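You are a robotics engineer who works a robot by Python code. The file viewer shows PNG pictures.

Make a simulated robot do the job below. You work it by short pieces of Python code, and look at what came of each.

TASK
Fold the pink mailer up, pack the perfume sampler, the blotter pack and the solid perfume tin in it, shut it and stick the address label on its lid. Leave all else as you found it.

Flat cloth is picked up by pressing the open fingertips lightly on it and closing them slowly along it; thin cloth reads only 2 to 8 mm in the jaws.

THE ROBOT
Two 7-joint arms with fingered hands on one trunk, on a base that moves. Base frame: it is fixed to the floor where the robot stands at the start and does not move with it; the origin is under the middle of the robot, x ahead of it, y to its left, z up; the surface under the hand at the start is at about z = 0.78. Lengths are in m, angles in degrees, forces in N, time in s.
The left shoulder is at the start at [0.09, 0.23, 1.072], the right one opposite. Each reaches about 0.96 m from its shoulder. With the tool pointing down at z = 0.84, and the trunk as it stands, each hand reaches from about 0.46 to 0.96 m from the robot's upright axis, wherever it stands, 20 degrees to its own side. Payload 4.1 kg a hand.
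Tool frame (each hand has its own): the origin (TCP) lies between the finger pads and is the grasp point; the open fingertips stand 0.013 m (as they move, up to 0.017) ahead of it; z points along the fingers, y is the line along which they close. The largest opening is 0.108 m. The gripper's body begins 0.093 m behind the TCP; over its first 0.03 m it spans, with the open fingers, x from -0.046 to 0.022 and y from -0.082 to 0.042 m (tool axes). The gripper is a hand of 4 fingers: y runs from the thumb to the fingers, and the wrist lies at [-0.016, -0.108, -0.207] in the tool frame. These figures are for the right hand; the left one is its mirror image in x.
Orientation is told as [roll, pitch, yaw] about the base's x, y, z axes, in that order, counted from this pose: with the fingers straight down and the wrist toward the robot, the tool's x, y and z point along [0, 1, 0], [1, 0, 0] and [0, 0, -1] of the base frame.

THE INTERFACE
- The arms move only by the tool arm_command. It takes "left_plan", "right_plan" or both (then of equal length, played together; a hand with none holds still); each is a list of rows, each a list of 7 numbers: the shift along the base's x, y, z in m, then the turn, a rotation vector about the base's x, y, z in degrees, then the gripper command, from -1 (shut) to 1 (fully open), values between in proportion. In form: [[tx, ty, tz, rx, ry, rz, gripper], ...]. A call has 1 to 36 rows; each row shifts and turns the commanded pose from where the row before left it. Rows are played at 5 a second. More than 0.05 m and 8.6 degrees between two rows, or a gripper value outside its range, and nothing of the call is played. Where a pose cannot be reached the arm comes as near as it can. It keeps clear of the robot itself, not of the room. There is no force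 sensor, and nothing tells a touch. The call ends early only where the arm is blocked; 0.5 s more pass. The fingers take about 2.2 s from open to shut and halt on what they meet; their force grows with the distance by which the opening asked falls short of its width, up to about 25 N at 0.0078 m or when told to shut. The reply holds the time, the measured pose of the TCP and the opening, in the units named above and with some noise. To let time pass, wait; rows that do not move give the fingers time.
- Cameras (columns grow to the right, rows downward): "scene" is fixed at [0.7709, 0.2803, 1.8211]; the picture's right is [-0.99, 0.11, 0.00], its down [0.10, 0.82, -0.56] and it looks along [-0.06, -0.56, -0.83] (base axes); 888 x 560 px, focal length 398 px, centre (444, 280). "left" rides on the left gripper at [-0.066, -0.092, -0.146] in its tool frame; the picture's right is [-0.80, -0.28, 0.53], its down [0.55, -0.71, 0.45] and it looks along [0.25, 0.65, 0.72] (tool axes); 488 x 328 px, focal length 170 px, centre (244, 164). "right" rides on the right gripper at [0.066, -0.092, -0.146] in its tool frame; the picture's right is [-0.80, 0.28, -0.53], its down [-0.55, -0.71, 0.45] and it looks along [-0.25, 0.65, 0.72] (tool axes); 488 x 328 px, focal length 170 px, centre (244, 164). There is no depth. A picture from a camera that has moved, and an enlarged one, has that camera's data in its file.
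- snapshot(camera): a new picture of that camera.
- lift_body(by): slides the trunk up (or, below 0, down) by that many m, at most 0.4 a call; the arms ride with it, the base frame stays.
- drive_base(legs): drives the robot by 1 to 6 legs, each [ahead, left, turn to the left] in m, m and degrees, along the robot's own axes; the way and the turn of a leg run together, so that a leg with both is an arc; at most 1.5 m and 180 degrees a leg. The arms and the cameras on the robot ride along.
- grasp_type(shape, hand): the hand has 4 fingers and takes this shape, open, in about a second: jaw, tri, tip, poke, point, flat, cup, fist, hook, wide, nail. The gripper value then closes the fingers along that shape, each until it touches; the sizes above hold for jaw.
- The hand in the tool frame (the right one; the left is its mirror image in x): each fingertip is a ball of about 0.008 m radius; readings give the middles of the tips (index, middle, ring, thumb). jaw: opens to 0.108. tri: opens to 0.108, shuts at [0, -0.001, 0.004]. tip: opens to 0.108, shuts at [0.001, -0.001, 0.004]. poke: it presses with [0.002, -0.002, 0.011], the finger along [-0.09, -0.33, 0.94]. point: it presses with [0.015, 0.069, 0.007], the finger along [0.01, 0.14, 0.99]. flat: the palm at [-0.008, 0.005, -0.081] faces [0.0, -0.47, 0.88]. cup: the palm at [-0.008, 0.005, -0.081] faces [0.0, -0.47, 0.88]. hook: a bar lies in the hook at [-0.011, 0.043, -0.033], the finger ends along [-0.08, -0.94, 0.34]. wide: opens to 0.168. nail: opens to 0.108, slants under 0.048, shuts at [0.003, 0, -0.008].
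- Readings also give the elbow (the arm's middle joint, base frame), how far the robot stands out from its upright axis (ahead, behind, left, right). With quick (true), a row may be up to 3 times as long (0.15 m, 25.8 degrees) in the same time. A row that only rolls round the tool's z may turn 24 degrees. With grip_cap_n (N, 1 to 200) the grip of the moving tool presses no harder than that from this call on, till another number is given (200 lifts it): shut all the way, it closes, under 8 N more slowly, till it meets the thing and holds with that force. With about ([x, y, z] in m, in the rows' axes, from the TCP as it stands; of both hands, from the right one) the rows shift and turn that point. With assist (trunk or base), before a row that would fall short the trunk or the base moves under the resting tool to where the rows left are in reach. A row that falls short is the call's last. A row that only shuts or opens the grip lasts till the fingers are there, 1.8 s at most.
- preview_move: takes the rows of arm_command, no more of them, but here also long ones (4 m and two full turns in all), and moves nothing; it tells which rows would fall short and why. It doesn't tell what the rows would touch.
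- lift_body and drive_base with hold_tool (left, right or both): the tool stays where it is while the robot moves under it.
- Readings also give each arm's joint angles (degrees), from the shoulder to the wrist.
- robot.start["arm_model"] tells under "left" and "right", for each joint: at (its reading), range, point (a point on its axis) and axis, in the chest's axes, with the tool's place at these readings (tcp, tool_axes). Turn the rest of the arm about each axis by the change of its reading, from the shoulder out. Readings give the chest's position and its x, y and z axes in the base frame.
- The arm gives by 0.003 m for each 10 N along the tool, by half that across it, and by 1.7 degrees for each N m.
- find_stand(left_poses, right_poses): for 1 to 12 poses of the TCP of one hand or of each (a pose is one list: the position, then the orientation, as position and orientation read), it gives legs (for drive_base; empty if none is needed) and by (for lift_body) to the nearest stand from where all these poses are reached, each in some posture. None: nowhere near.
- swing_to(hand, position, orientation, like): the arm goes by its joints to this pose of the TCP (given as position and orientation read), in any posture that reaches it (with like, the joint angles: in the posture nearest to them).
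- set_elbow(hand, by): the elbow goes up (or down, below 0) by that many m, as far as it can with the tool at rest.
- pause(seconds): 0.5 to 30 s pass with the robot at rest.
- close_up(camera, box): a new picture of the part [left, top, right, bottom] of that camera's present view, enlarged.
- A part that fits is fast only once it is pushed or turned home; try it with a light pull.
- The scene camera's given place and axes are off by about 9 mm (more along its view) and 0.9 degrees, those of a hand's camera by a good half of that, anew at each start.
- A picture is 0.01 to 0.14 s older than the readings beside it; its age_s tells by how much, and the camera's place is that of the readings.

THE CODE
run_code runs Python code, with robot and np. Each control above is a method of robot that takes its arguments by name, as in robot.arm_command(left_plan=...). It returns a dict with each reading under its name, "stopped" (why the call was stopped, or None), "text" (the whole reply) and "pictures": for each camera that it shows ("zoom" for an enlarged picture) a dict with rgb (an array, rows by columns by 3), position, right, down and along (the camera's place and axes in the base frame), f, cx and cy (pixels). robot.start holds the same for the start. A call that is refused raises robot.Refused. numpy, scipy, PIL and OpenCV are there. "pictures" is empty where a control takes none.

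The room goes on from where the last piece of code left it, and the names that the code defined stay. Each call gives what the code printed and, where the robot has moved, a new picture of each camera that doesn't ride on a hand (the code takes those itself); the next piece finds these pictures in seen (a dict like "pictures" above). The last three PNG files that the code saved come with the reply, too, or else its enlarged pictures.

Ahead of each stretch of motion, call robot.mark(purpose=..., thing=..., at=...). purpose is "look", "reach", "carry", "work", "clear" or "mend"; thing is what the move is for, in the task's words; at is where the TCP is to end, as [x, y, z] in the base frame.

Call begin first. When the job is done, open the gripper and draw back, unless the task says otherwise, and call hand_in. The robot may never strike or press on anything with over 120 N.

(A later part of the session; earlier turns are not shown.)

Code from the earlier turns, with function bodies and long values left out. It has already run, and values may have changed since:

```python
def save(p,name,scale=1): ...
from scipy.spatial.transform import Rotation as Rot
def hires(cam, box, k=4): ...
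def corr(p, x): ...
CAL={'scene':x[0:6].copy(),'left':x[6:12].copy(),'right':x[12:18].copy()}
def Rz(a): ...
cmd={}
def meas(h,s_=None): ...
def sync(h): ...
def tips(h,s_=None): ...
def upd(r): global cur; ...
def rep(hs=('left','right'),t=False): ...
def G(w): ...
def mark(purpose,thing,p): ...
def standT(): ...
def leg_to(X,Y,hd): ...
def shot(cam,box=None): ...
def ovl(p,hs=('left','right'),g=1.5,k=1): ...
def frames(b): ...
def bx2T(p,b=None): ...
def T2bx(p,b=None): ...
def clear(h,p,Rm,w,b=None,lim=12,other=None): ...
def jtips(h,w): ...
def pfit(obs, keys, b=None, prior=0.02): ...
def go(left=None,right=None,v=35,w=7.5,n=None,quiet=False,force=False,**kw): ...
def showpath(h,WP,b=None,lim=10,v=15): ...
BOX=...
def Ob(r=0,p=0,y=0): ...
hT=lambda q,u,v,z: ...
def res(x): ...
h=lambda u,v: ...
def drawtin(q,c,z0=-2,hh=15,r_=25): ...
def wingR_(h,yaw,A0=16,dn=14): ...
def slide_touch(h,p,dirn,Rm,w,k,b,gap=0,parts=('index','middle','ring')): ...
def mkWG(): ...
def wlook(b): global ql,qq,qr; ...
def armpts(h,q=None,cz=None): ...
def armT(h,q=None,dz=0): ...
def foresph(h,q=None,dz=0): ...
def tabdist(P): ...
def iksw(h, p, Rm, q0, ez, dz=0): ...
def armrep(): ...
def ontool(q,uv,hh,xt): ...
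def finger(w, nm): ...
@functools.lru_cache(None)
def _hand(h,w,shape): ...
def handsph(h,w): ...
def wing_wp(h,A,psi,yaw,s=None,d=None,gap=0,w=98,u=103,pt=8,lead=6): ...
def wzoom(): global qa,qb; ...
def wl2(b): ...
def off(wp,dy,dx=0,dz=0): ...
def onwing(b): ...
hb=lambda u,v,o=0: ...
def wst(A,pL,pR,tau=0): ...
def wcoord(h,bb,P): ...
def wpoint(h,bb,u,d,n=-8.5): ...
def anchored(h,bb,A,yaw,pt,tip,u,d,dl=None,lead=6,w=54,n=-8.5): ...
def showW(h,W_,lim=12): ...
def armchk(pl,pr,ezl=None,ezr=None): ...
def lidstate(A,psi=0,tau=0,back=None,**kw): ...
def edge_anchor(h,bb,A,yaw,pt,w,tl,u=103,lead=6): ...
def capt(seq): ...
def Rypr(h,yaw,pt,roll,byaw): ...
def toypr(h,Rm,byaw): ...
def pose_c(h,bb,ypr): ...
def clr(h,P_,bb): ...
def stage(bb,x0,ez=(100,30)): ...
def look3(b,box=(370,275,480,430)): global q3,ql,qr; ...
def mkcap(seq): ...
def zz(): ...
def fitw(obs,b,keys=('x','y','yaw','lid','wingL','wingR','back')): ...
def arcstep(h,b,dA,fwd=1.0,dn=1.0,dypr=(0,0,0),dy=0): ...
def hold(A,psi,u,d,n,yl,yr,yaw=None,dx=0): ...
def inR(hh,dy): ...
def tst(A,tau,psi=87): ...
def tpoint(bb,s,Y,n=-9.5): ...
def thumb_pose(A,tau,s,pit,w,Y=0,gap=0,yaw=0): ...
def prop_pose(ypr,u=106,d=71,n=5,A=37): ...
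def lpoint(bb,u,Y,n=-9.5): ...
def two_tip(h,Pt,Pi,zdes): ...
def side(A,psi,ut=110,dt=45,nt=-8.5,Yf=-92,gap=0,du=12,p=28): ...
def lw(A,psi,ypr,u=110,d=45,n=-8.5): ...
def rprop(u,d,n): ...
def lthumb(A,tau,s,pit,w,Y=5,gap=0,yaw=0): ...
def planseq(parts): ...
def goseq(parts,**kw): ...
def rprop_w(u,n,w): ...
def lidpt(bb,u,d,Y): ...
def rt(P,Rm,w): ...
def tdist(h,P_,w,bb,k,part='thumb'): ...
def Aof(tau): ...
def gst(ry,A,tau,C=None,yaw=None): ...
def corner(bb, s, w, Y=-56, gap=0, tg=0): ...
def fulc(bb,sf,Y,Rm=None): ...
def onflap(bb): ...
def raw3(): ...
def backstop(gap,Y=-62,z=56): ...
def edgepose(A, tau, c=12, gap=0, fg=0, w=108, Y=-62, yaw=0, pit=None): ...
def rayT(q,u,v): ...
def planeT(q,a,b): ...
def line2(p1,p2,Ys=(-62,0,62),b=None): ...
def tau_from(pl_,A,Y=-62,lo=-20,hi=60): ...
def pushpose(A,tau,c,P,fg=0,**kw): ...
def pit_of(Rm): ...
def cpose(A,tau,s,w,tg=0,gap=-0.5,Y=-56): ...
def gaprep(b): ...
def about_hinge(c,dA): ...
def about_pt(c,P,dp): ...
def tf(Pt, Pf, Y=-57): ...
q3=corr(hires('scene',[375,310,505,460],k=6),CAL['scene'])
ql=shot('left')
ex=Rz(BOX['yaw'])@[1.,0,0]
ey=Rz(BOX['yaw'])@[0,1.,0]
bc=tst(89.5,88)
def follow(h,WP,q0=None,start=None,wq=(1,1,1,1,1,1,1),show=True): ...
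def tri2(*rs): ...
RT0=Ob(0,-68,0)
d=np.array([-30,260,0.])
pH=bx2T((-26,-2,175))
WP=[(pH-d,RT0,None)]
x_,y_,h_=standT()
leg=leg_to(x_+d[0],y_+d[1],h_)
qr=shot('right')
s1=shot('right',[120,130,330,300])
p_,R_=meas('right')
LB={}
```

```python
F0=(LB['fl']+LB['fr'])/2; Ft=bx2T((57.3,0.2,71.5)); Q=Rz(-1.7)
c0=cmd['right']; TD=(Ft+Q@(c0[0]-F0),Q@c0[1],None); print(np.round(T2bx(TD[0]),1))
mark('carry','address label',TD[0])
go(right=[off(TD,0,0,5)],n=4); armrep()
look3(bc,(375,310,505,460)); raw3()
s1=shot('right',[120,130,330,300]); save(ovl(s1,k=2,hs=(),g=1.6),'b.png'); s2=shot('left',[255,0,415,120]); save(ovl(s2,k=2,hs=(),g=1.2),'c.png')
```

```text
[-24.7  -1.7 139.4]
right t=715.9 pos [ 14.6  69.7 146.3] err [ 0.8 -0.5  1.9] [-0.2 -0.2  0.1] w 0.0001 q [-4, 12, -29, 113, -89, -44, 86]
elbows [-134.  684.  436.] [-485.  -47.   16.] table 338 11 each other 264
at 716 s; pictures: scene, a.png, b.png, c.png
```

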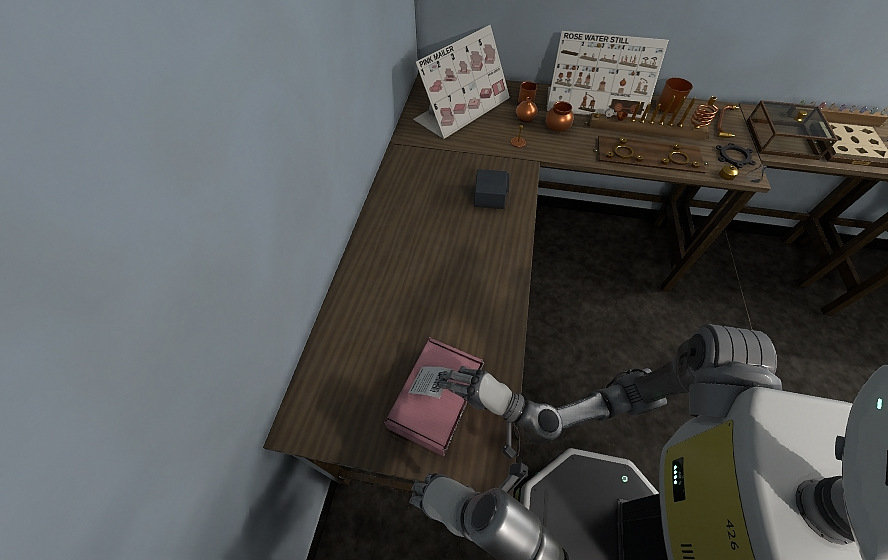

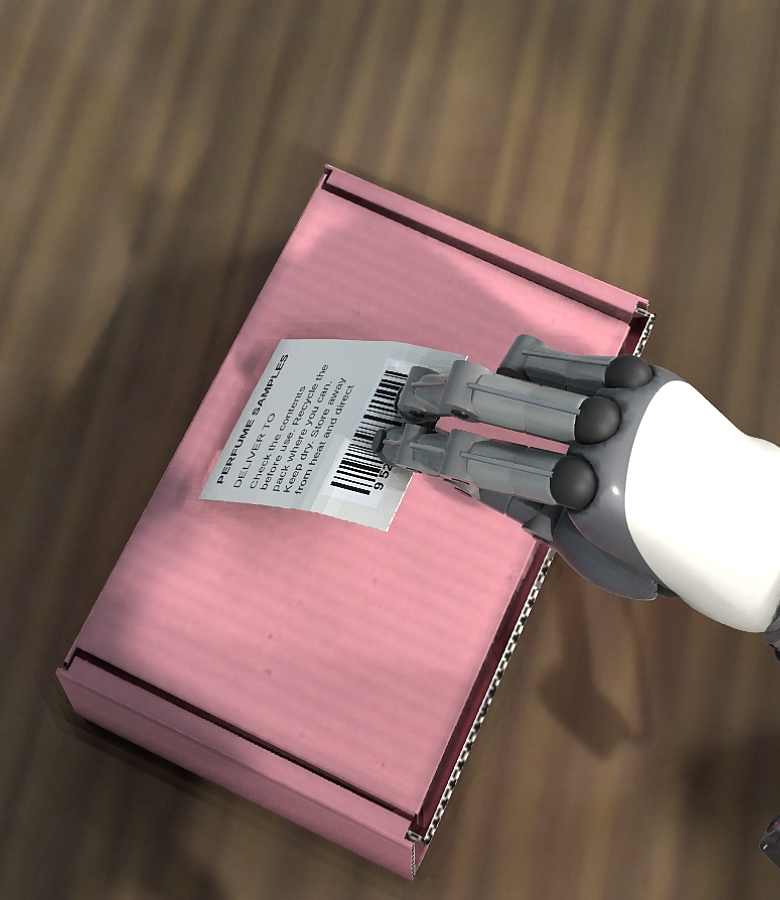

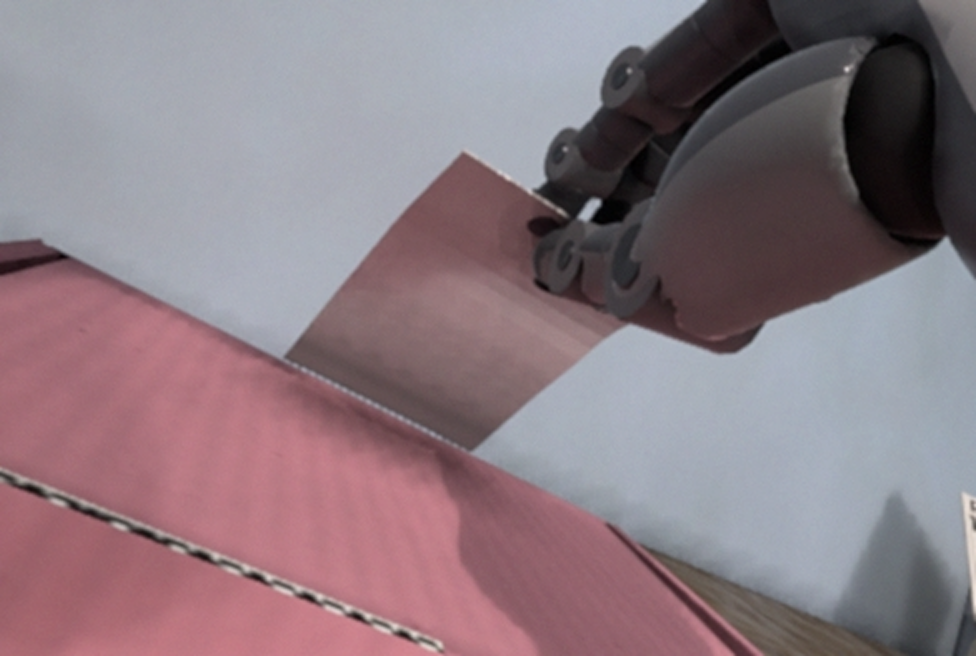

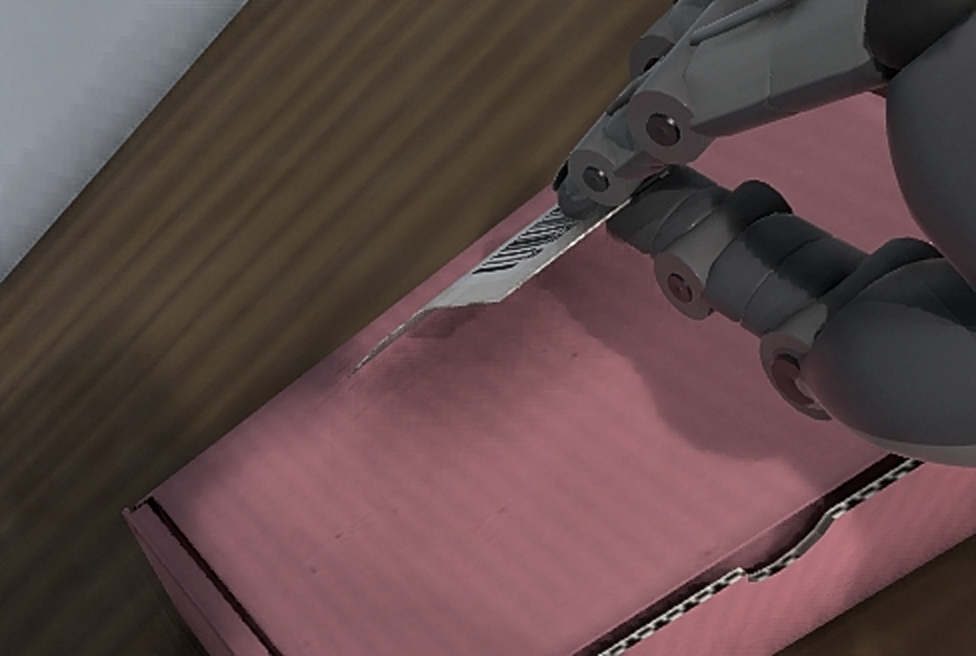

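```python
p_,R_=meas('right')
for nm_,rs in [('fl',[rayT(q3,199,498),rayT(s1,*h(285,356)),rayT(s2,*h(350,378))]),('fr',[rayT(q3,280,340),rayT(s1,*h(472,451))]),('nl',[rayT(q3,388,531),rayT(s1,*h(463,151)),rayT(s2,*h(499,302))])]:
    P,e=tri2(*rs); LB[nm_]=P; print(nm_,'box',np.round(T2bx(P),1),e,'tool',np.round((P-p_)@R_,1))
F1=(LB['fl']+LB['fr'])/2; R0=cmd['right'][1]; J=np.array([3.0,-3.3,28.]); Jw=p_+R_@J; v=T2bx(Jw)-T2bx(F1); print('far centre',np.round(T2bx(F1),1),'joint vec',np.round(v,1),np.hypot(v[0],v[2]))
errR=p_-cmd['right'][0]; Lr=np.hypot(v[0],v[2]); a0=np.degrees(np.arctan2(v[2],-v[0]))
def laypose(a,dp,slack=0):
    Rm=Rot.from_rotvec(np.radians(dp)*ey).as_matrix()@R0
    Jt=bx2T((57.3-(Lr-slack)*np.cos(np.radians(a)),0.2+v[1],71.5+(Lr-slack)*np.sin(np.radians(a)))); return (Jt-Rm@J-errR,Rm,None)
LAY=[laypose(a0,0),laypose(34,3.5,0.3),laypose(24,7,0.6),laypose(14,10.5,0.8),laypose(4,14,0.6)]
print([np.round(T2bx(w_[0]+errR),1).tolist() for w_ in LAY]); follow('right',LAY); print(clear('right',LAY[-1][0]+errR,LAY[-1][1],0,bc,lim=12))
```

```text
fl box [57.9 38.2 74.7] [0.7, 1.0, 0.4] tool [ 42.2 -36.  101.7]
fr box [ 58.6 -37.5  73.9] [0.5, 0.5] tool [-33.4 -35.8 104.3]
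nl box [-28.4  38.4 147.2] [1.0, 0.9, 0.7] tool [40.2 -1.3 -5.6]
far centre [58.2  0.4 74.3] joint vec [-57.2   0.   58.4] 81.78588018265748
[[-24.7, -2.1, 143.6], [-34.1, -2.1, 132.2], [-39.7, -2.1, 121.1], [-43.1, -2.1, 109.0], [-44.4, -2.1, 96.4]]
[ 13.  70. 142.] q [-4, 12, -28, 112, -89, -45, 87] elbow [-485.  -49.   17.] table 6
[  4.  72. 130.] q [-6, 11, -29, 113, -86, -45, 83] elbow [-497.  -40.   15.] table 13
[ -2.  74. 119.] q [-7, 10, -30, 115, -81, -45, 78] elbow [-504.  -33.   15.] table 21
[ -5.  75. 107.] q [-7, 9, -30, 115, -77, -46, 74] elbow [-509.  -27.   14.] table 27
[-6. 75. 95.] q [-8, 8, -31, 116, -73, -47, 70] elbow [-510.  -22.   14.] table 31
thumb/lid 8
at 716 s; pictures: none, as the robot has not moved
```

```python
errR=errR+[0,0,-2.5]; Jw=cmd['right'][0]+errR+R0@J; v=T2bx(Jw)-T2bx(F1); Lr=np.hypot(v[0],v[2]); a0=np.degrees(np.arctan2(v[2],-v[0])); print(Lr,a0)
LAY=[laypose(a0-1,0.8,0.2),laypose(34,4,0.5),laypose(24,7.5,0.8),laypose(14,11,0.9),laypose(4,14,0.6)]
print([np.round(T2bx(w_[0]+errR),1).tolist() for w_ in LAY])
mark('carry','address label',LAY[-1][0])
goseq([dict(right=[LAY[0]],n=1),dict(right=LAY[1:],n=8)]); armrep()
look3(bc,(375,310,505,460)); raw3()
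s1=shot('right',[120,130,330,300]); save(ovl(s1,k=2,hs=(),g=1.6),'b.png'); s2=shot('left',[255,0,415,120]); save(ovl(s2,k=2,hs=(),g=1.2),'c.png')
```

```text
79.99364746185131 44.25810904105874
[[-25.3, -2.2, 140.2], [-32.3, -2.2, 131.3], [-37.8, -2.2, 120.5], [-41.1, -2.2, 108.8], [-42.6, -2.2, 96.3]]
right t=718.2 pos [-4.8 74.6 97.9] err [-0.3  0.2  1. ] [-0.3 -0.2  0.1] w 0.0001 q [-5, 14, -35, 117, -71, -54, 72]
elbows [-133.  685.  438.] [-492.  -55.   15.] table 338 36 each other 256
at 718 s; pictures: scene, a.png, b.png, c.png
```

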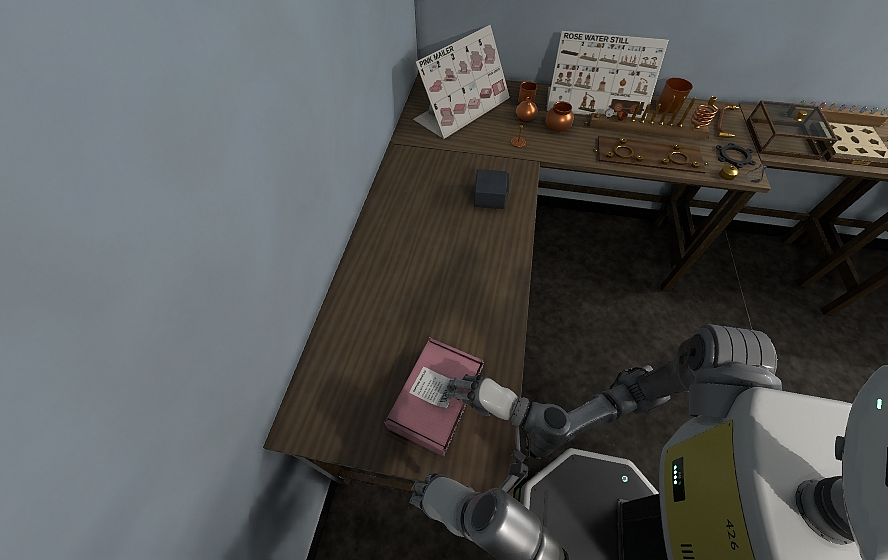

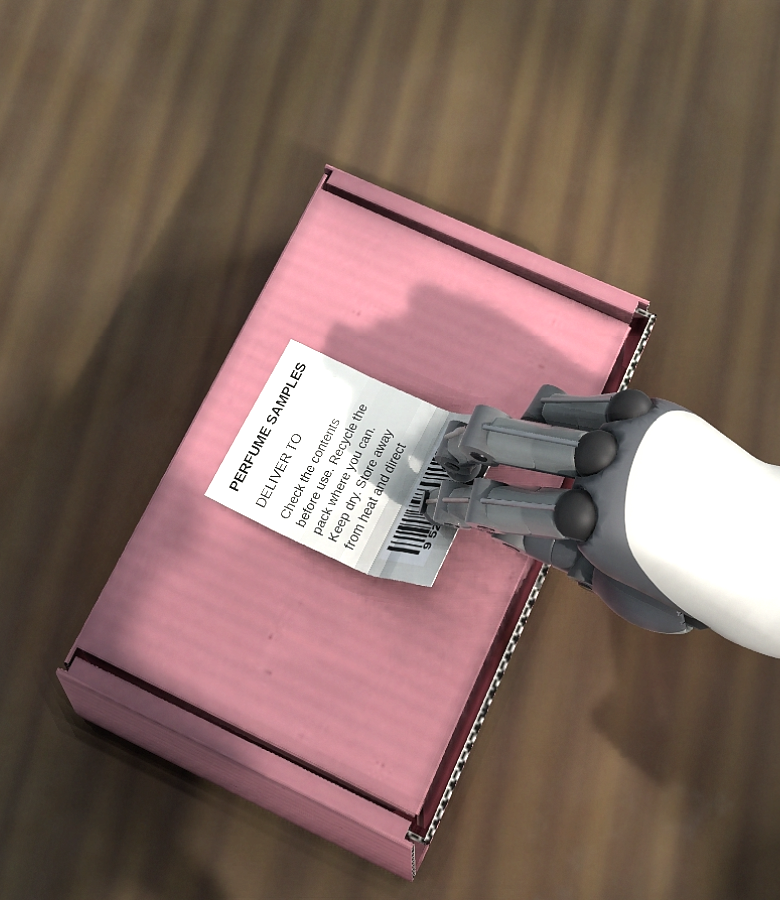

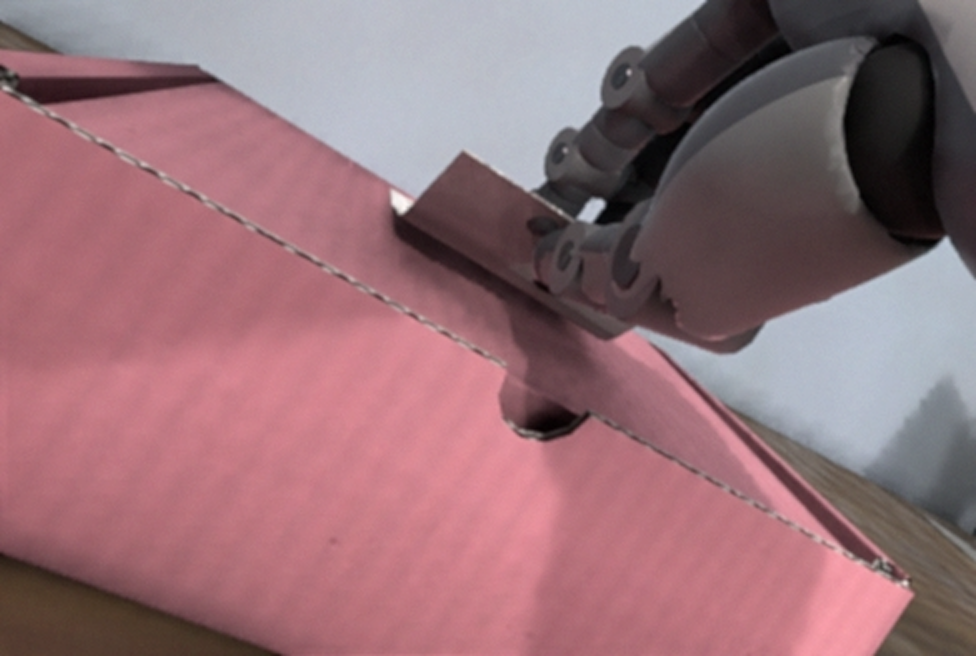

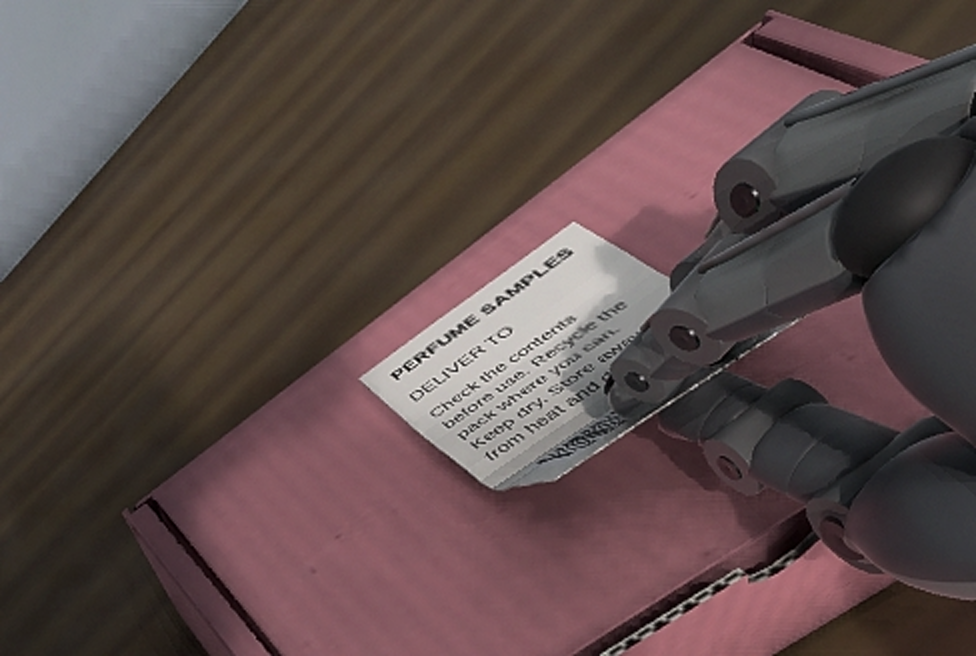

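```python
for nm_,rs in [('fl',[rayT(q3,204,495),rayT(s2,*h(359,379))]),('fr',[rayT(q3,291,339),rayT(s2,*h(574,222))]),('bl',[rayT(q3,372,577),rayT(s2,*h(500,490))]),('nl',[rayT(q3,433,587),rayT(s2,*h(557,481))])]:
    P,e=tri2(*rs); LB[nm_]=P; print(nm_,'box',np.round(T2bx(P),1),e)
def press(X,Y,z,pit=14,yaw=-12,roll=5,w=8):
    # left middle fingertip at (X,Y,z) of the box frame
    Rm=Ob(0,pit,yaw)@Rot.from_rotvec([0,np.radians(roll),0]).as_matrix(); return (bx2T((X,Y,z))-Rm@jtips('left',w)[1],Rm,G(w))
for roll in (-5,5):
    ps=press(45,0,79.5,roll=roll); print(roll,np.round(T2bx(ps[0]+jtips('left',8)@ps[1].T),1).tolist())
for X in (48,20,5,-5):
    for pit,yaw in ((14,-12),(22,-12),(20,-35)):
        ps=press(X,0,79.5,pit,yaw,-5); print(X,pit,yaw,clear('left',ps[0],ps[1],8,bc,lim=8,other=(*meas('right'),0)),'|',armchk(ps,cmd['right'])[-70:])
```

```text
fl box [57.  35.3 72.9] [0.2, 0.2]
fr box [ 54.6 -40.6  72.7] [0.1, 0.1]
bl box [-21.3  37.7  78.7] [0.3, 0.3]
nl box [-48.   38.2 103.3] [0.3, 0.3]
-5 [[41.2, -18.6, 80.7], [45.0, -0.0, 79.5], [49.1, 17.7, 80.9], [19.8, -5.1, 87.3]]
5 [[40.5, -18.3, 77.4], [45.0, -0.0, 79.5], [49.8, 17.1, 83.9], [19.3, -5.2, 85.6]]
48 14 -12 middle/lid 1 | -50, 71] qL [98, 9, -102, 78, 80, -48, 73] table 244 31 each other 161
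48 22 -12 middle/lid 1 | 50, 71] qL [100, 5, -102, 67, 97, -52, 59] table 264 31 each other 197
48 20 -35 middle/lid 1 | 50, 71] qL [99, 6, -101, 66, 103, -49, 31] table 271 31 each other 209
20 14 -12 middle/lid 1, thumb/OTHER index 14 | 50, 71] qL [97, 12, -101, 86, 74, -50, 79] table 242 31 each other 140
20 22 -12 middle/lid 1, thumb/OTHER middle 18 |  -50, 71] qL [98, 9, -99, 77, 90, -54, 66] table 262 31 each other 173
20 20 -35 middle/lid 1, thumb/OTHER index 15 |  -50, 71] qL [98, 9, -99, 76, 95, -49, 39] table 267 31 each other 183
5 14 -12 middle/lid 1, thumb/OTHER middle -0 | 50, 71] qL [97, 13, -101, 89, 72, -51, 82] table 242 31 each other 130
5 22 -12 middle/lid 1, thumb/OTHER middle 3 | -50, 71] qL [98, 10, -98, 81, 87, -55, 70] table 261 31 each other 161
5 20 -35 middle/lid 1, thumb/OTHER index 1 | -50, 71] qL [97, 11, -98, 80, 92, -50, 43] table 266 31 each other 170
-5 14 -12 middle/lid 1, thumb/OTHER middle -7 | 50, 71] qL [97, 14, -100, 92, 70, -52, 84] table 241 31 each other 124
-5 22 -12 middle/lid 1, thumb/OTHER middle -5 | -50, 71] qL [97, 11, -98, 84, 85, -55, 72] table 261 31 each other 153
-5 20 -35 middle/lid 1, thumb/OTHER index -9 | -50, 71] qL [97, 12, -98, 83, 89, -50, 46] table 265 31 each other 163
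at 718 s; pictures: none, as the robot has not moved
```

```python
PR=lambda X,Y,z: press(X,Y,z,22,-12,-5)
up=PR(55,25,120); dn0=PR(47,0,88); dn=PR(47,0,73)
showpath('left',[up,dn0],bc,lim=8,v=25)
c0=cmd['right']; rc=(c0[0]+1.2*ex,Rz(1.8)@c0[1],None)
mark('work','address label',dn[0])
goseq([dict(left=[up,dn0],right=[rc],v=32),dict(left=[dn],n=3)])
rep(['left'],t=True); print(np.round(T2bx(tips('left')),1))
look3(bc,(375,310,505,460)); raw3()
s1=shot('right',[120,130,330,300]); save(ovl(s1,k=2,hs=(),g=1.6),'b.png')
```

```text
left t=722.1 pos [71.5 48.3 84.3] err [ 0.4 -2.   2.8] [-0.  -0.3  0. ] w 0.0085 q [87, 6, -83, 69, 77, -67, 59]
right t=722.1 pos [-3.1 73.7 97.3] err [ 0.2 -0.5  0.4] [-0.2  0.1 -0.4] w 0.0001 q [-5, 14, -35, 117, -70, -53, 71]
left t=722.1 pos [71.5 48.3 84.3] err [ 0.4 -2.   2.8] [-0.  -0.3  0. ] w 0.0085 q [87, 6, -83, 69, 77, -67, 59]
   tips [[73.8, 37.3, 79.4], [82.2, 53.7, 78.4], [92.7, 69.1, 78.5], [59.5, 54.3, 86.8]] tool [[-8.8, 8.2, 2.8], [9.6, 9.0, 2.0], [27.9, 11.6, -0.8], [0.4, -13.3, 2.6]]
[[ 41.4 -19.5  79.4]
 [ 45.6  -1.6  78.4]
 [ 52.3  15.8  78.5]
 [ 23.5  -6.4  86.8]]
at 722 s; pictures: scene, a.png, c.png, b.png
```

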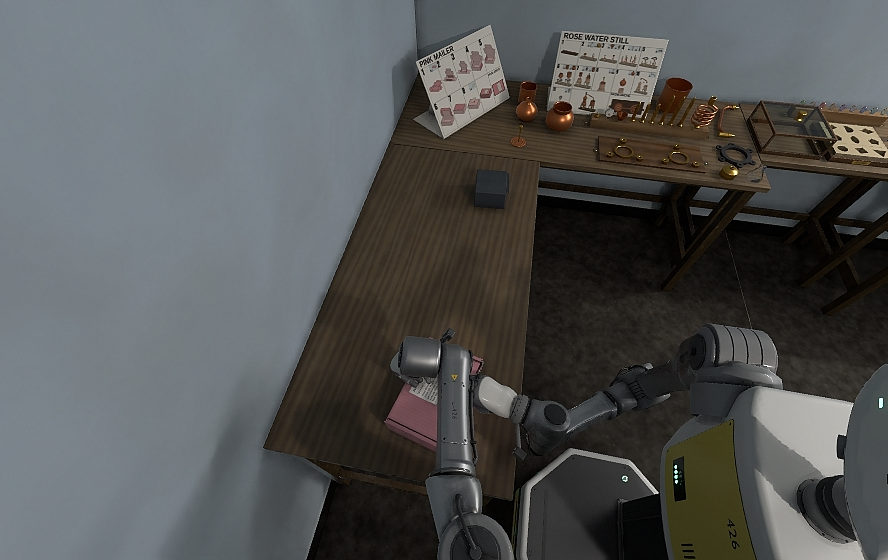

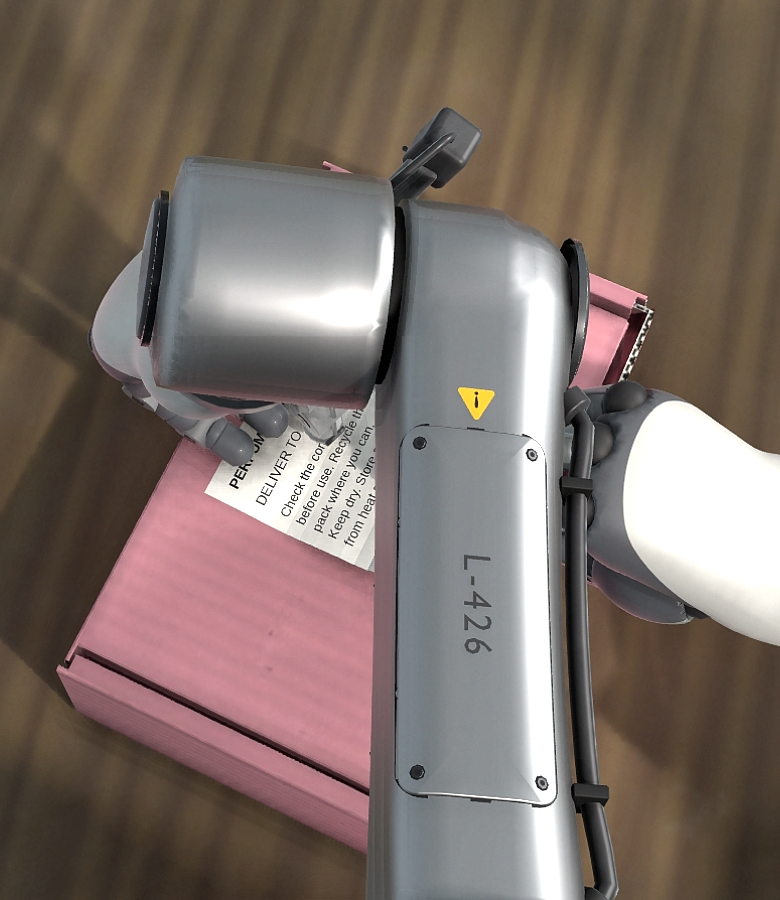

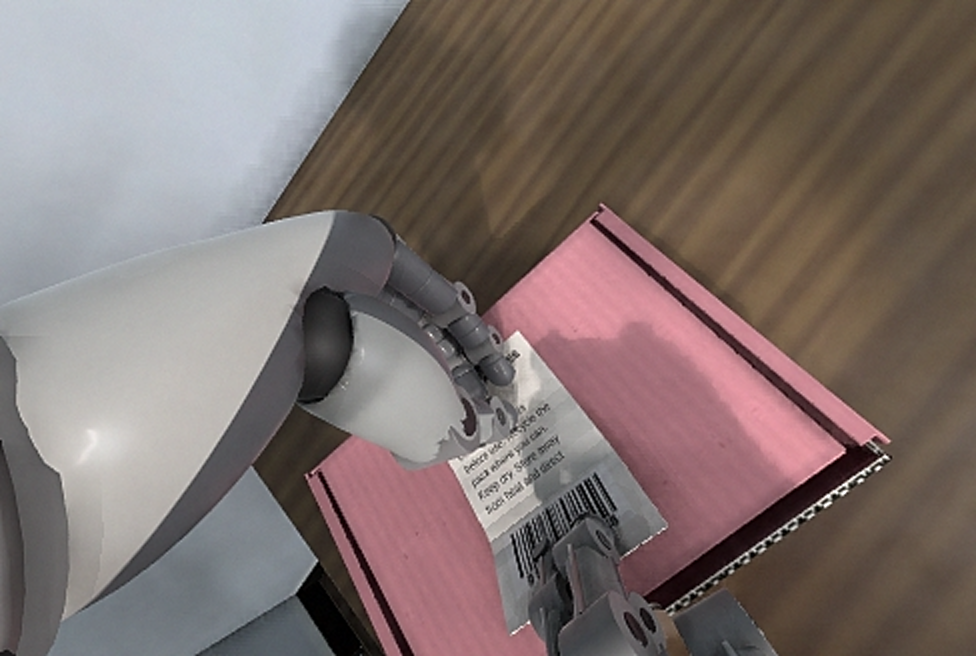

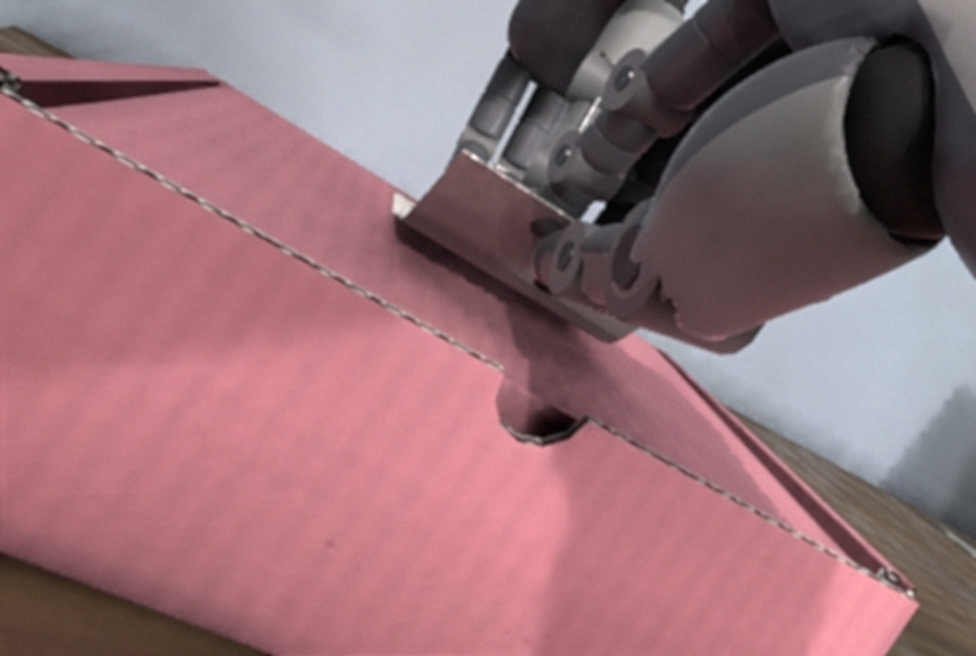

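```python
c0=cmd['right']
ro=(c0[0]+[0,0,3],None,G(15)); rw=(c0[0]-30*ex+[0,0,8],None,None)
showpath('right',[ro,rw],bc,lim=4,v=8)
mark('work','address label',PR(22,0,73)[0])
go(left=[PR(22,1,72.5)],n=4)
mark('clear','address label',rw[0])
goseq([dict(right=[ro],n=1),dict(right=[rw],n=4)])
rep(['left'],t=True); print(np.round(T2bx(tips('left')),1))
ql=shot('left'); save(ovl(ql,k=2,hs=()),'a.png')
s1=shot('right',[120,130,330,300]); save(ovl(s1,k=2,hs=(),g=1.6),'b.png')
```

```text
left t=723.4 pos [49.6 54.5 87.8] err [ 2.5 -2.7  6.8] [-0.3 -0.9  0.1] w 0.0095 q [88, 9, -84, 77, 75, -67, 65]
right t=724.9 pos [-30.9  80.2 106.5] err [ 1.6 -1.1  1.6] [-0.2  0.1 -0.4] w 0.0199 q [-8, 14, -37, 121, -72, -54, 70]
left t=724.9 pos [45.  54.9 84.7] err [-2.  -2.3  3.7] [-0.1 -0.2  0.1] w 0.0096 q [87, 9, -84, 77, 75, -67, 65]
   tips [[49.3, 43.8, 79.1], [55.3, 60.7, 77.7], [66.2, 75.7, 78.9], [33.1, 60.9, 87.2]] tool [[-8.0, 10.1, 2.7], [9.9, 8.9, 3.1], [27.9, 11.6, -0.8], [0.4, -13.3, 2.6]]
[[ 16.  -19.   79.1]
 [ 17.9  -1.2  77.7]
 [ 25.   16.   78.9]
 [ -3.7  -6.2  87.2]]
at 725 s; pictures: scene, a.png, b.png
```

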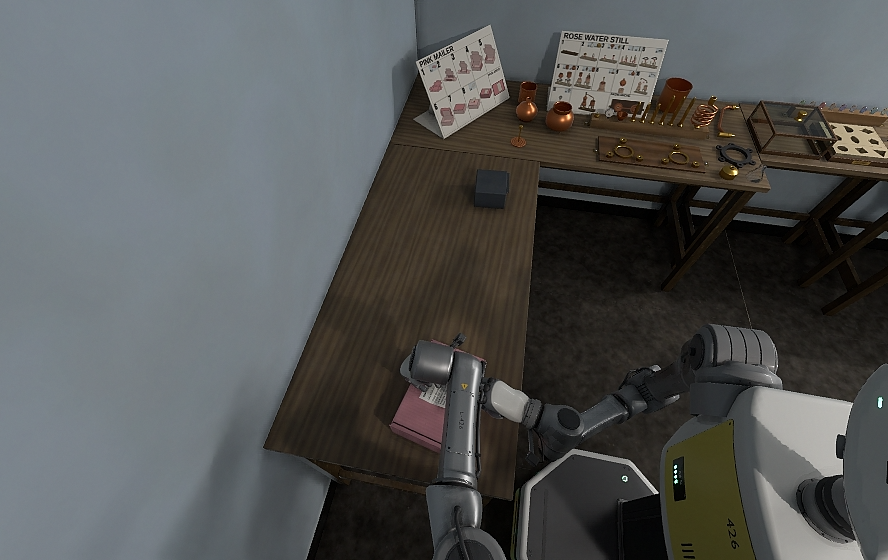

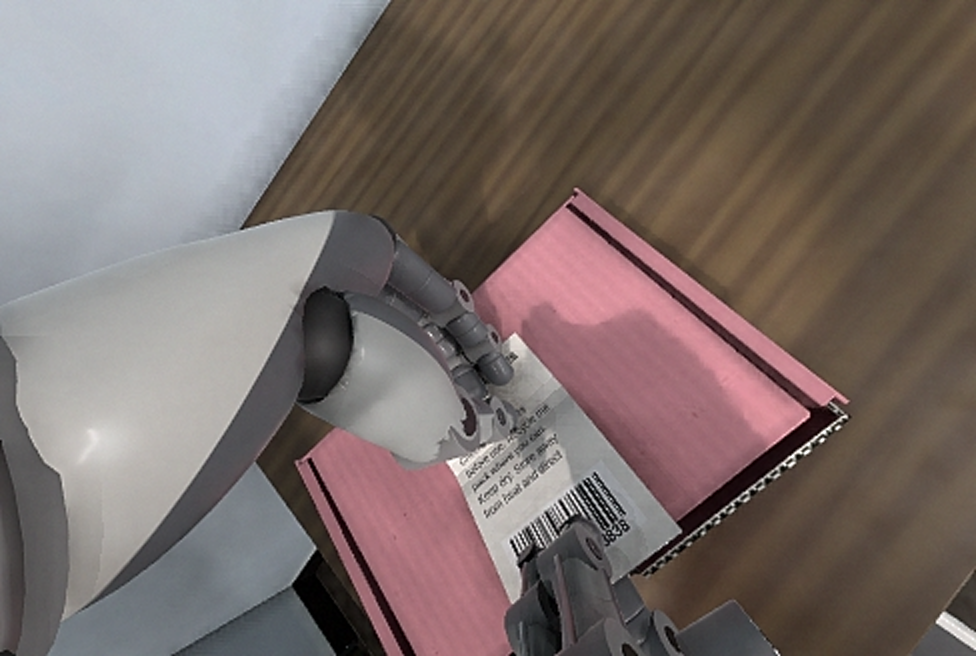

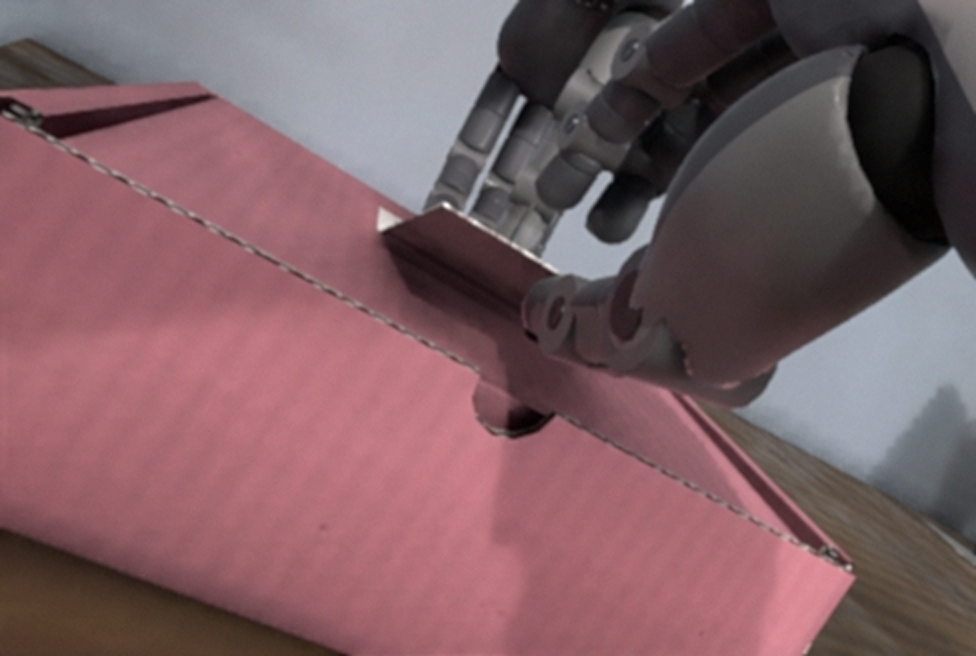

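```python
look3(bc,(375,310,505,460)); raw3(); save(ovl(ql,k=2,hs=()),'c.png')
obs=[(ql,'sideR',(78,-192),h(577,188)),(ql,'sideR',(-78,-192),h(848,402)),(ql,'sideL',(78,192),h(296,461)),(ql,'lid',(297,-110),h(809,412)),(ql,'lid',(147.5,-110),h(566,207))]
b8=pfit(obs,['x','y','yaw','lid'],bc)
for nm_,uv,z in [('label fr',(515,335),72),('label nr',(682,532),95),('label bend r',(604,435),76)]: print(nm_,np.round(T2bx(hT(ql,*h(*uv),z),b8),1))
print(np.round(T2bx(tips('left'),b8),1),np.round(T2bx(tips('right'),b8),1))
s2=shot('left',[210,150,370,320]); save(ovl(s2,k=2,hs=(),g=1.2),'b.png')
```

```text
{'x': 28.7, 'y': 67.4, 'yaw': -12.0, 'lid': 91.3} res mm [2.2 1.6 4.2 0.4 0.1]
label fr [ 39.5 -38.6  72. ]
label nr [-69.7 -37.   95. ]
label bend r [-28.1 -38.4  76. ]
[[ 25.  -18.8  79.1]
 [ 27.4  -1.1  77.7]
 [ 34.9  15.9  78.9]
 [  5.6  -5.5  87.2]] [[ -48.2    8.6  115.6]
 [ -48.9  -10.1  116.7]
 [-114.8  -25.   135.9]
 [ -70.7   -1.2   88.6]]
at 725 s; pictures: a.png, c.png, b.png
```

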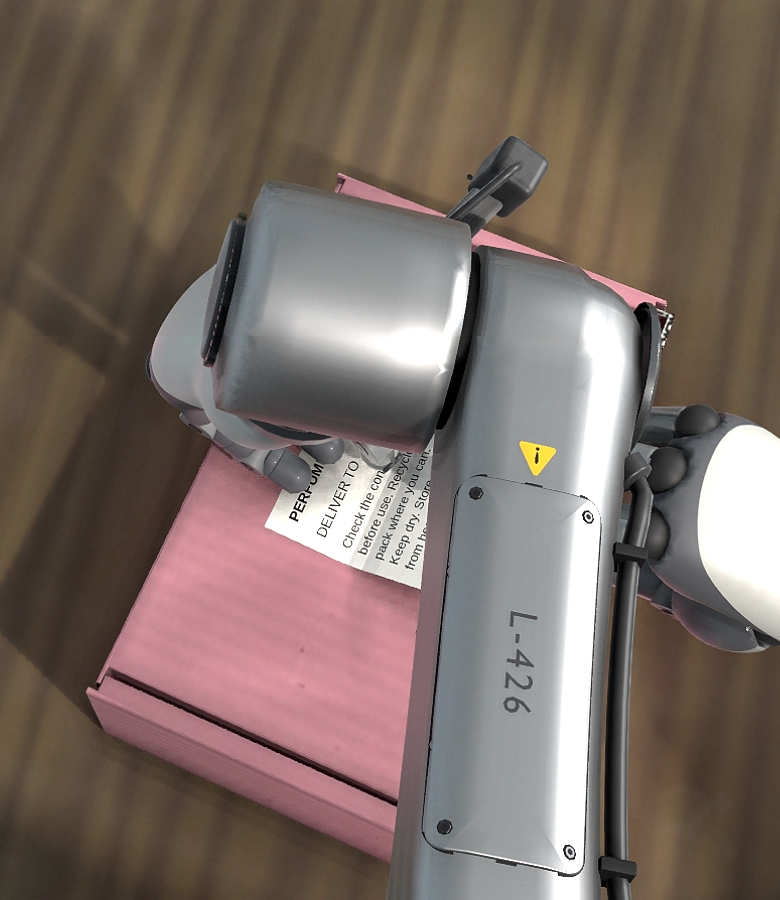

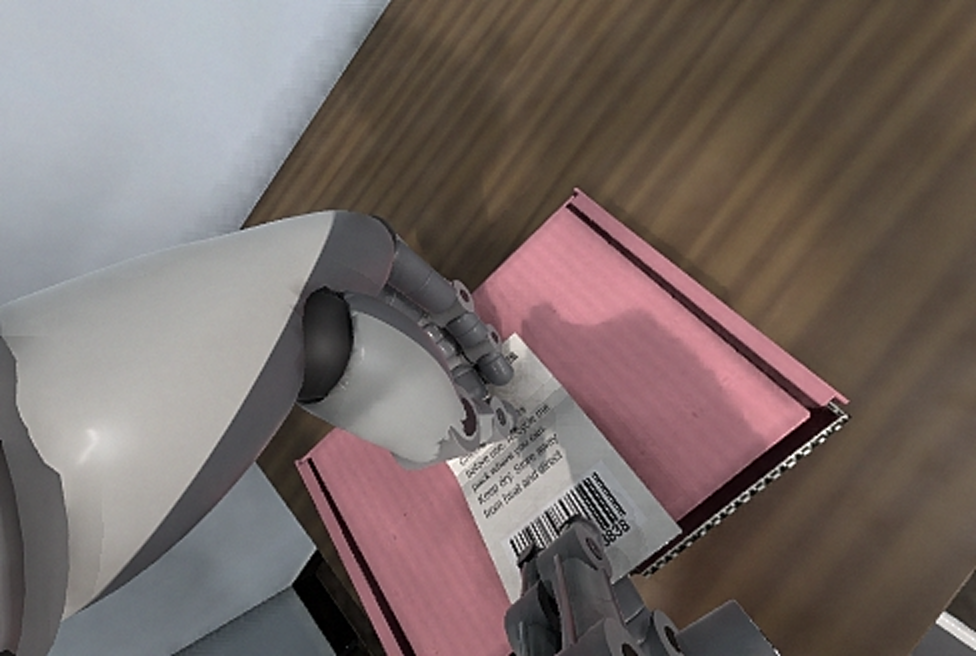

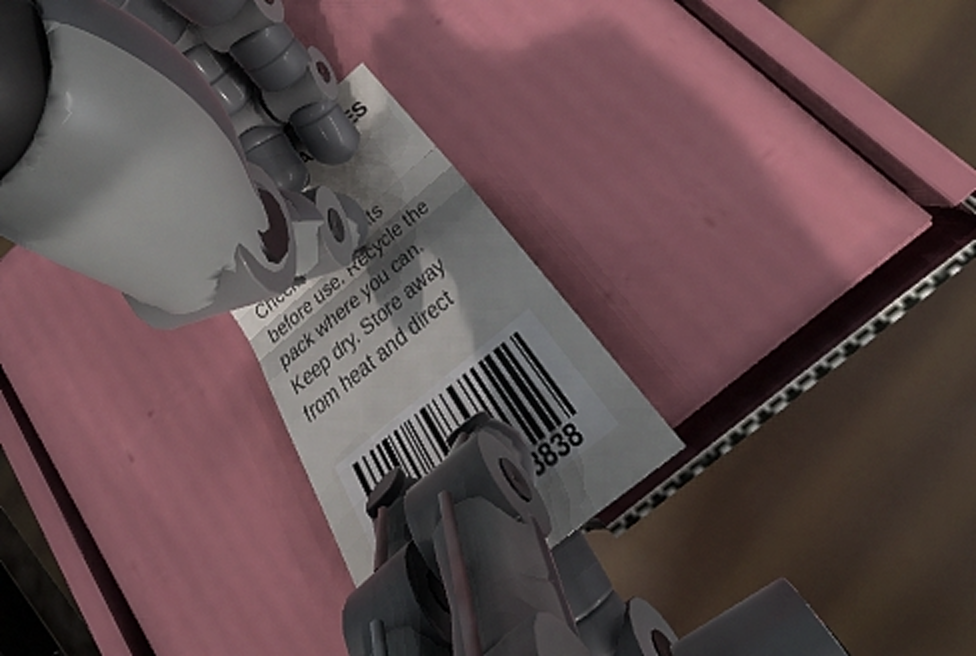

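```python
BOX.update(x=b8['x'],y=b8['y'],yaw=b8['yaw']); ex=Rz(BOX['yaw'])@[1.,0,0]; ey=Rz(BOX['yaw'])@[0,1.,0]; bc=tst(90.5,88)
cl=cmd['left']; cr=cmd['right']
l1=(cl[0]+[0,0,2.0],None,None); l2=(cl[0]+[0,0,2.0]+19*ex,None,None); r2=(cr[0]+21*ex+[0,0,-1],None,None)
mark('mend','address label',l2[0])
goseq([dict(left=[l1],n=1),dict(left=[l2],right=[r2],n=5)]); rep(['left'],t=True)
look3(bc,(375,310,505,460)); raw3(); save(ovl(ql,k=2,hs=()),'c.png')
s1=shot('right',[120,130,330,300]); save(ovl(s1,k=2,hs=(),g=1.6),'b.png')
```

```text
left t=726.6 pos [62.7 51.9 86.5] err [-3.  -1.4  3.5] [-0.  -0.1 -0. ] w 0.0079 q [87, 7, -84, 71, 77, -67, 61]
right t=726.6 pos [-13.1  77.4 106.9] err [-1.2  0.5  3. ] [-0.1  0.  -0.4] w 0.0175 q [-5, 14, -35, 119, -69, -53, 69]
left t=726.6 pos [62.7 51.9 86.5] err [-3.  -1.4  3.5] [-0.  -0.1 -0. ] w 0.0079 q [87, 7, -84, 71, 77, -67, 61]
   tips [[66.9, 39.2, 78.7], [74.0, 57.0, 76.7], [83.5, 72.6, 79.2], [50.7, 57.8, 89.0]] tool [[-9.2, 11.6, 4.6], [10.0, 11.1, 5.3], [27.9, 11.8, 0.7], [0.4, -13.3, 2.6]]
at 727 s; pictures: scene, a.png, c.png, b.png
```

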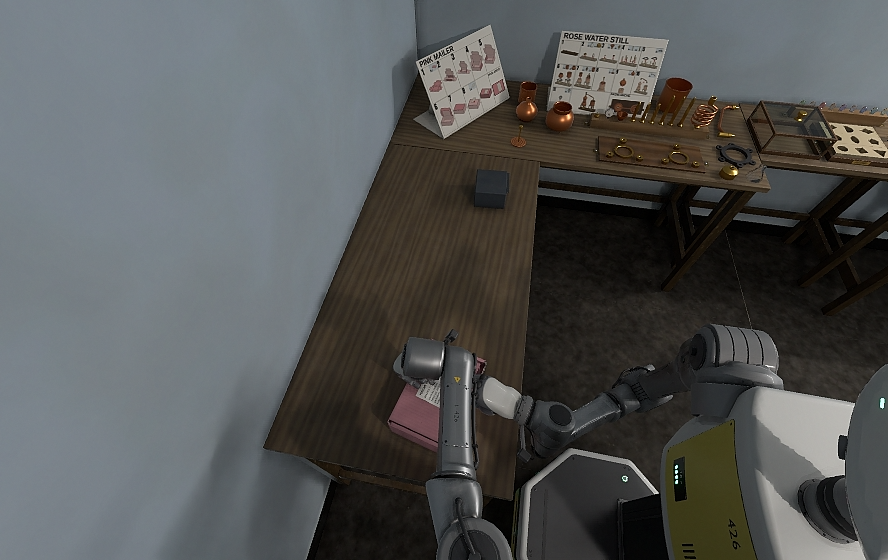

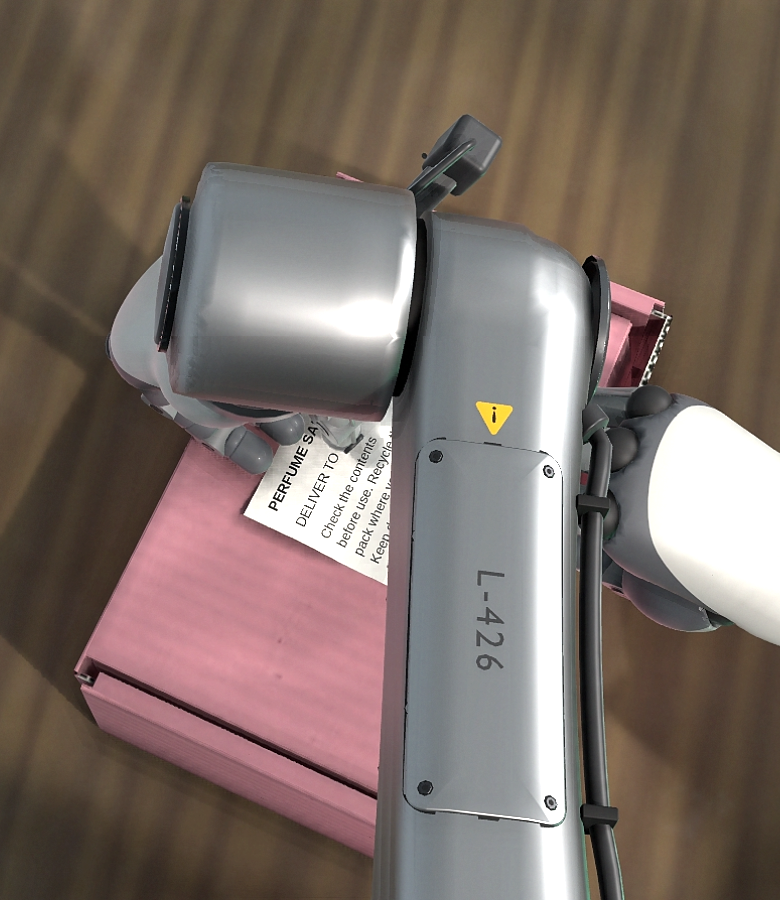

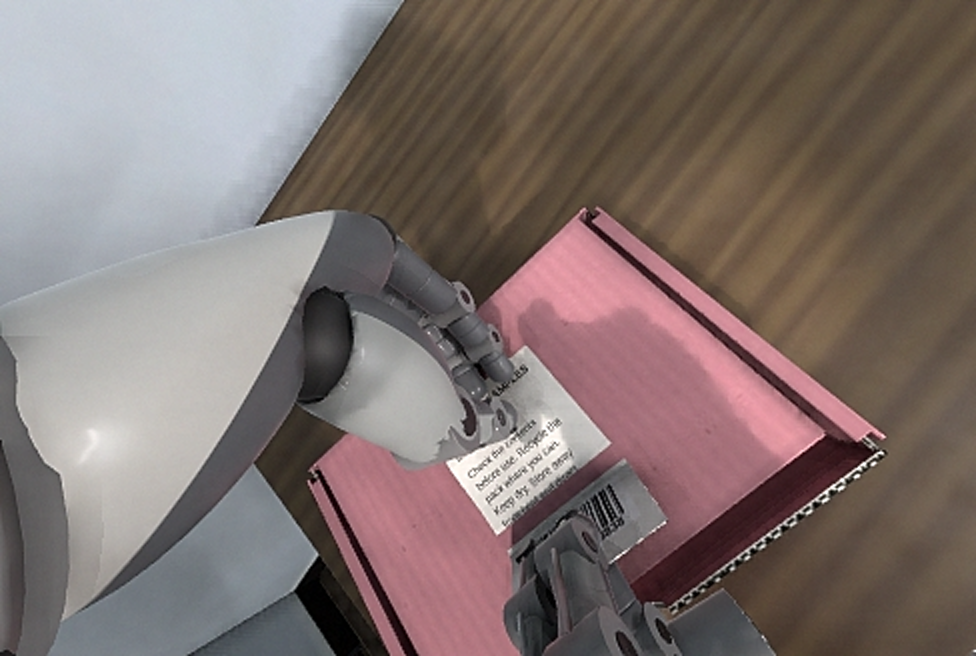

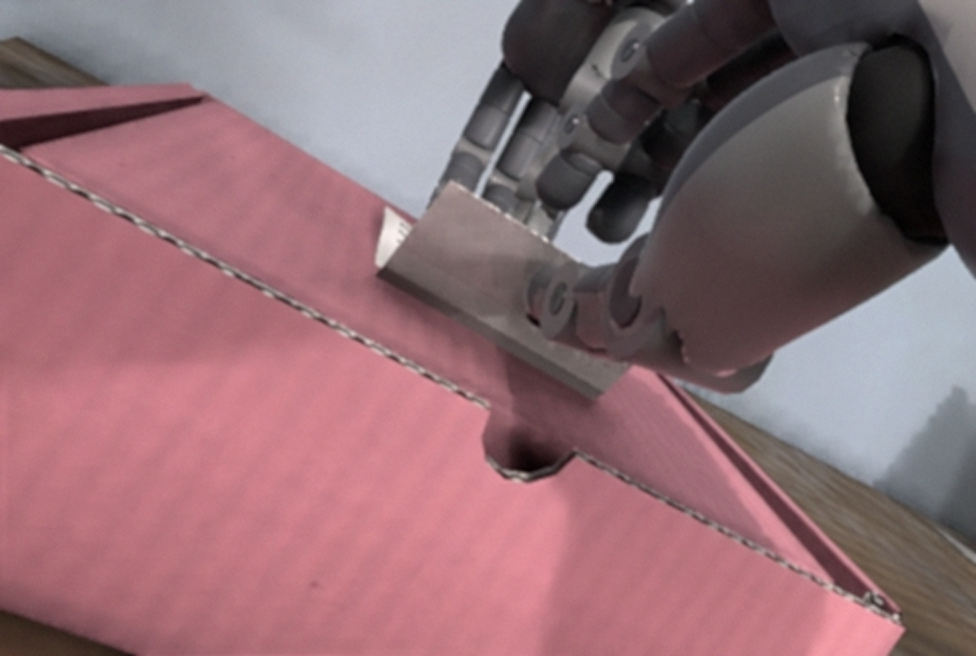

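```python
s2=shot('left',[210,150,370,320]); save(ovl(s2,k=2,hs=(),g=1.2),'a.png')
s1=shot('right',[175,170,285,255]); save(ovl(s1,k=2,hs=(),g=1.6),'b.png')
s3=corr(hires('scene',[380,370,445,440],k=12),CAL['scene']); save(ovl(s3,hs=(),g=1.3),'c.png')
obs=[(ql,'sideR',(78,-192),h(597,207)),(ql,'sideR',(-78,-192),h(884,437)),(ql,'sideL',(78,192),h(308,480)),(ql,'lid',(297,-110),h(824,434)),(ql,'lid',(147.5,-110),h(583,219)),(ql,'back',(147.5,-118),h(585,208)),(q3,'sideL',(78,192),(81,688)),(q3,'back',(147.5,118),(74,672)),(q3,'sideR',(-78,-192),(664,303)),(q3,'lid',(297,-110),(632,318)),(q3,'front',(-147,-118),(670,315))]
b9=pfit(obs,['x','y','yaw','lid','back','front'],bc); print('A',b9['lid']+b9['back']-90)
L_=frames(b9)['lid']; lidc=lambda P:np.round((P-L_[1])@L_[0]-[147.5,0,0],1)
print('label fr (u,Y)',lidc(hT(ql,*h(527,347),72)),'fl',lidc(hT(q3,243,515,72)),'fingers',[lidc(P).tolist() for P in tips('left')[:3]],'right thumb',lidc(tips('right')[3]))
```

```text
{'x': 29.7, 'y': 67.6, 'yaw': -12.4, 'lid': 96.8, 'back': 85.0, 'front': 84.6} res mm [2.1 1.7 4.  2.  2.9 2.6 2.  0.7 1.3 1.9 0. ]
A 91.79043195759522
label fr (u,Y) [ 35.5 -39.4  -3.6] fl [34.  35.  -3.5] fingers [[39.4, -19.7, -10.4], [36.4, -0.9, -8.3], [30.4, 16.5, -10.6]] right thumb [133.    1.3 -26.1]
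at 727 s; pictures: a.png, b.png, c.png
```

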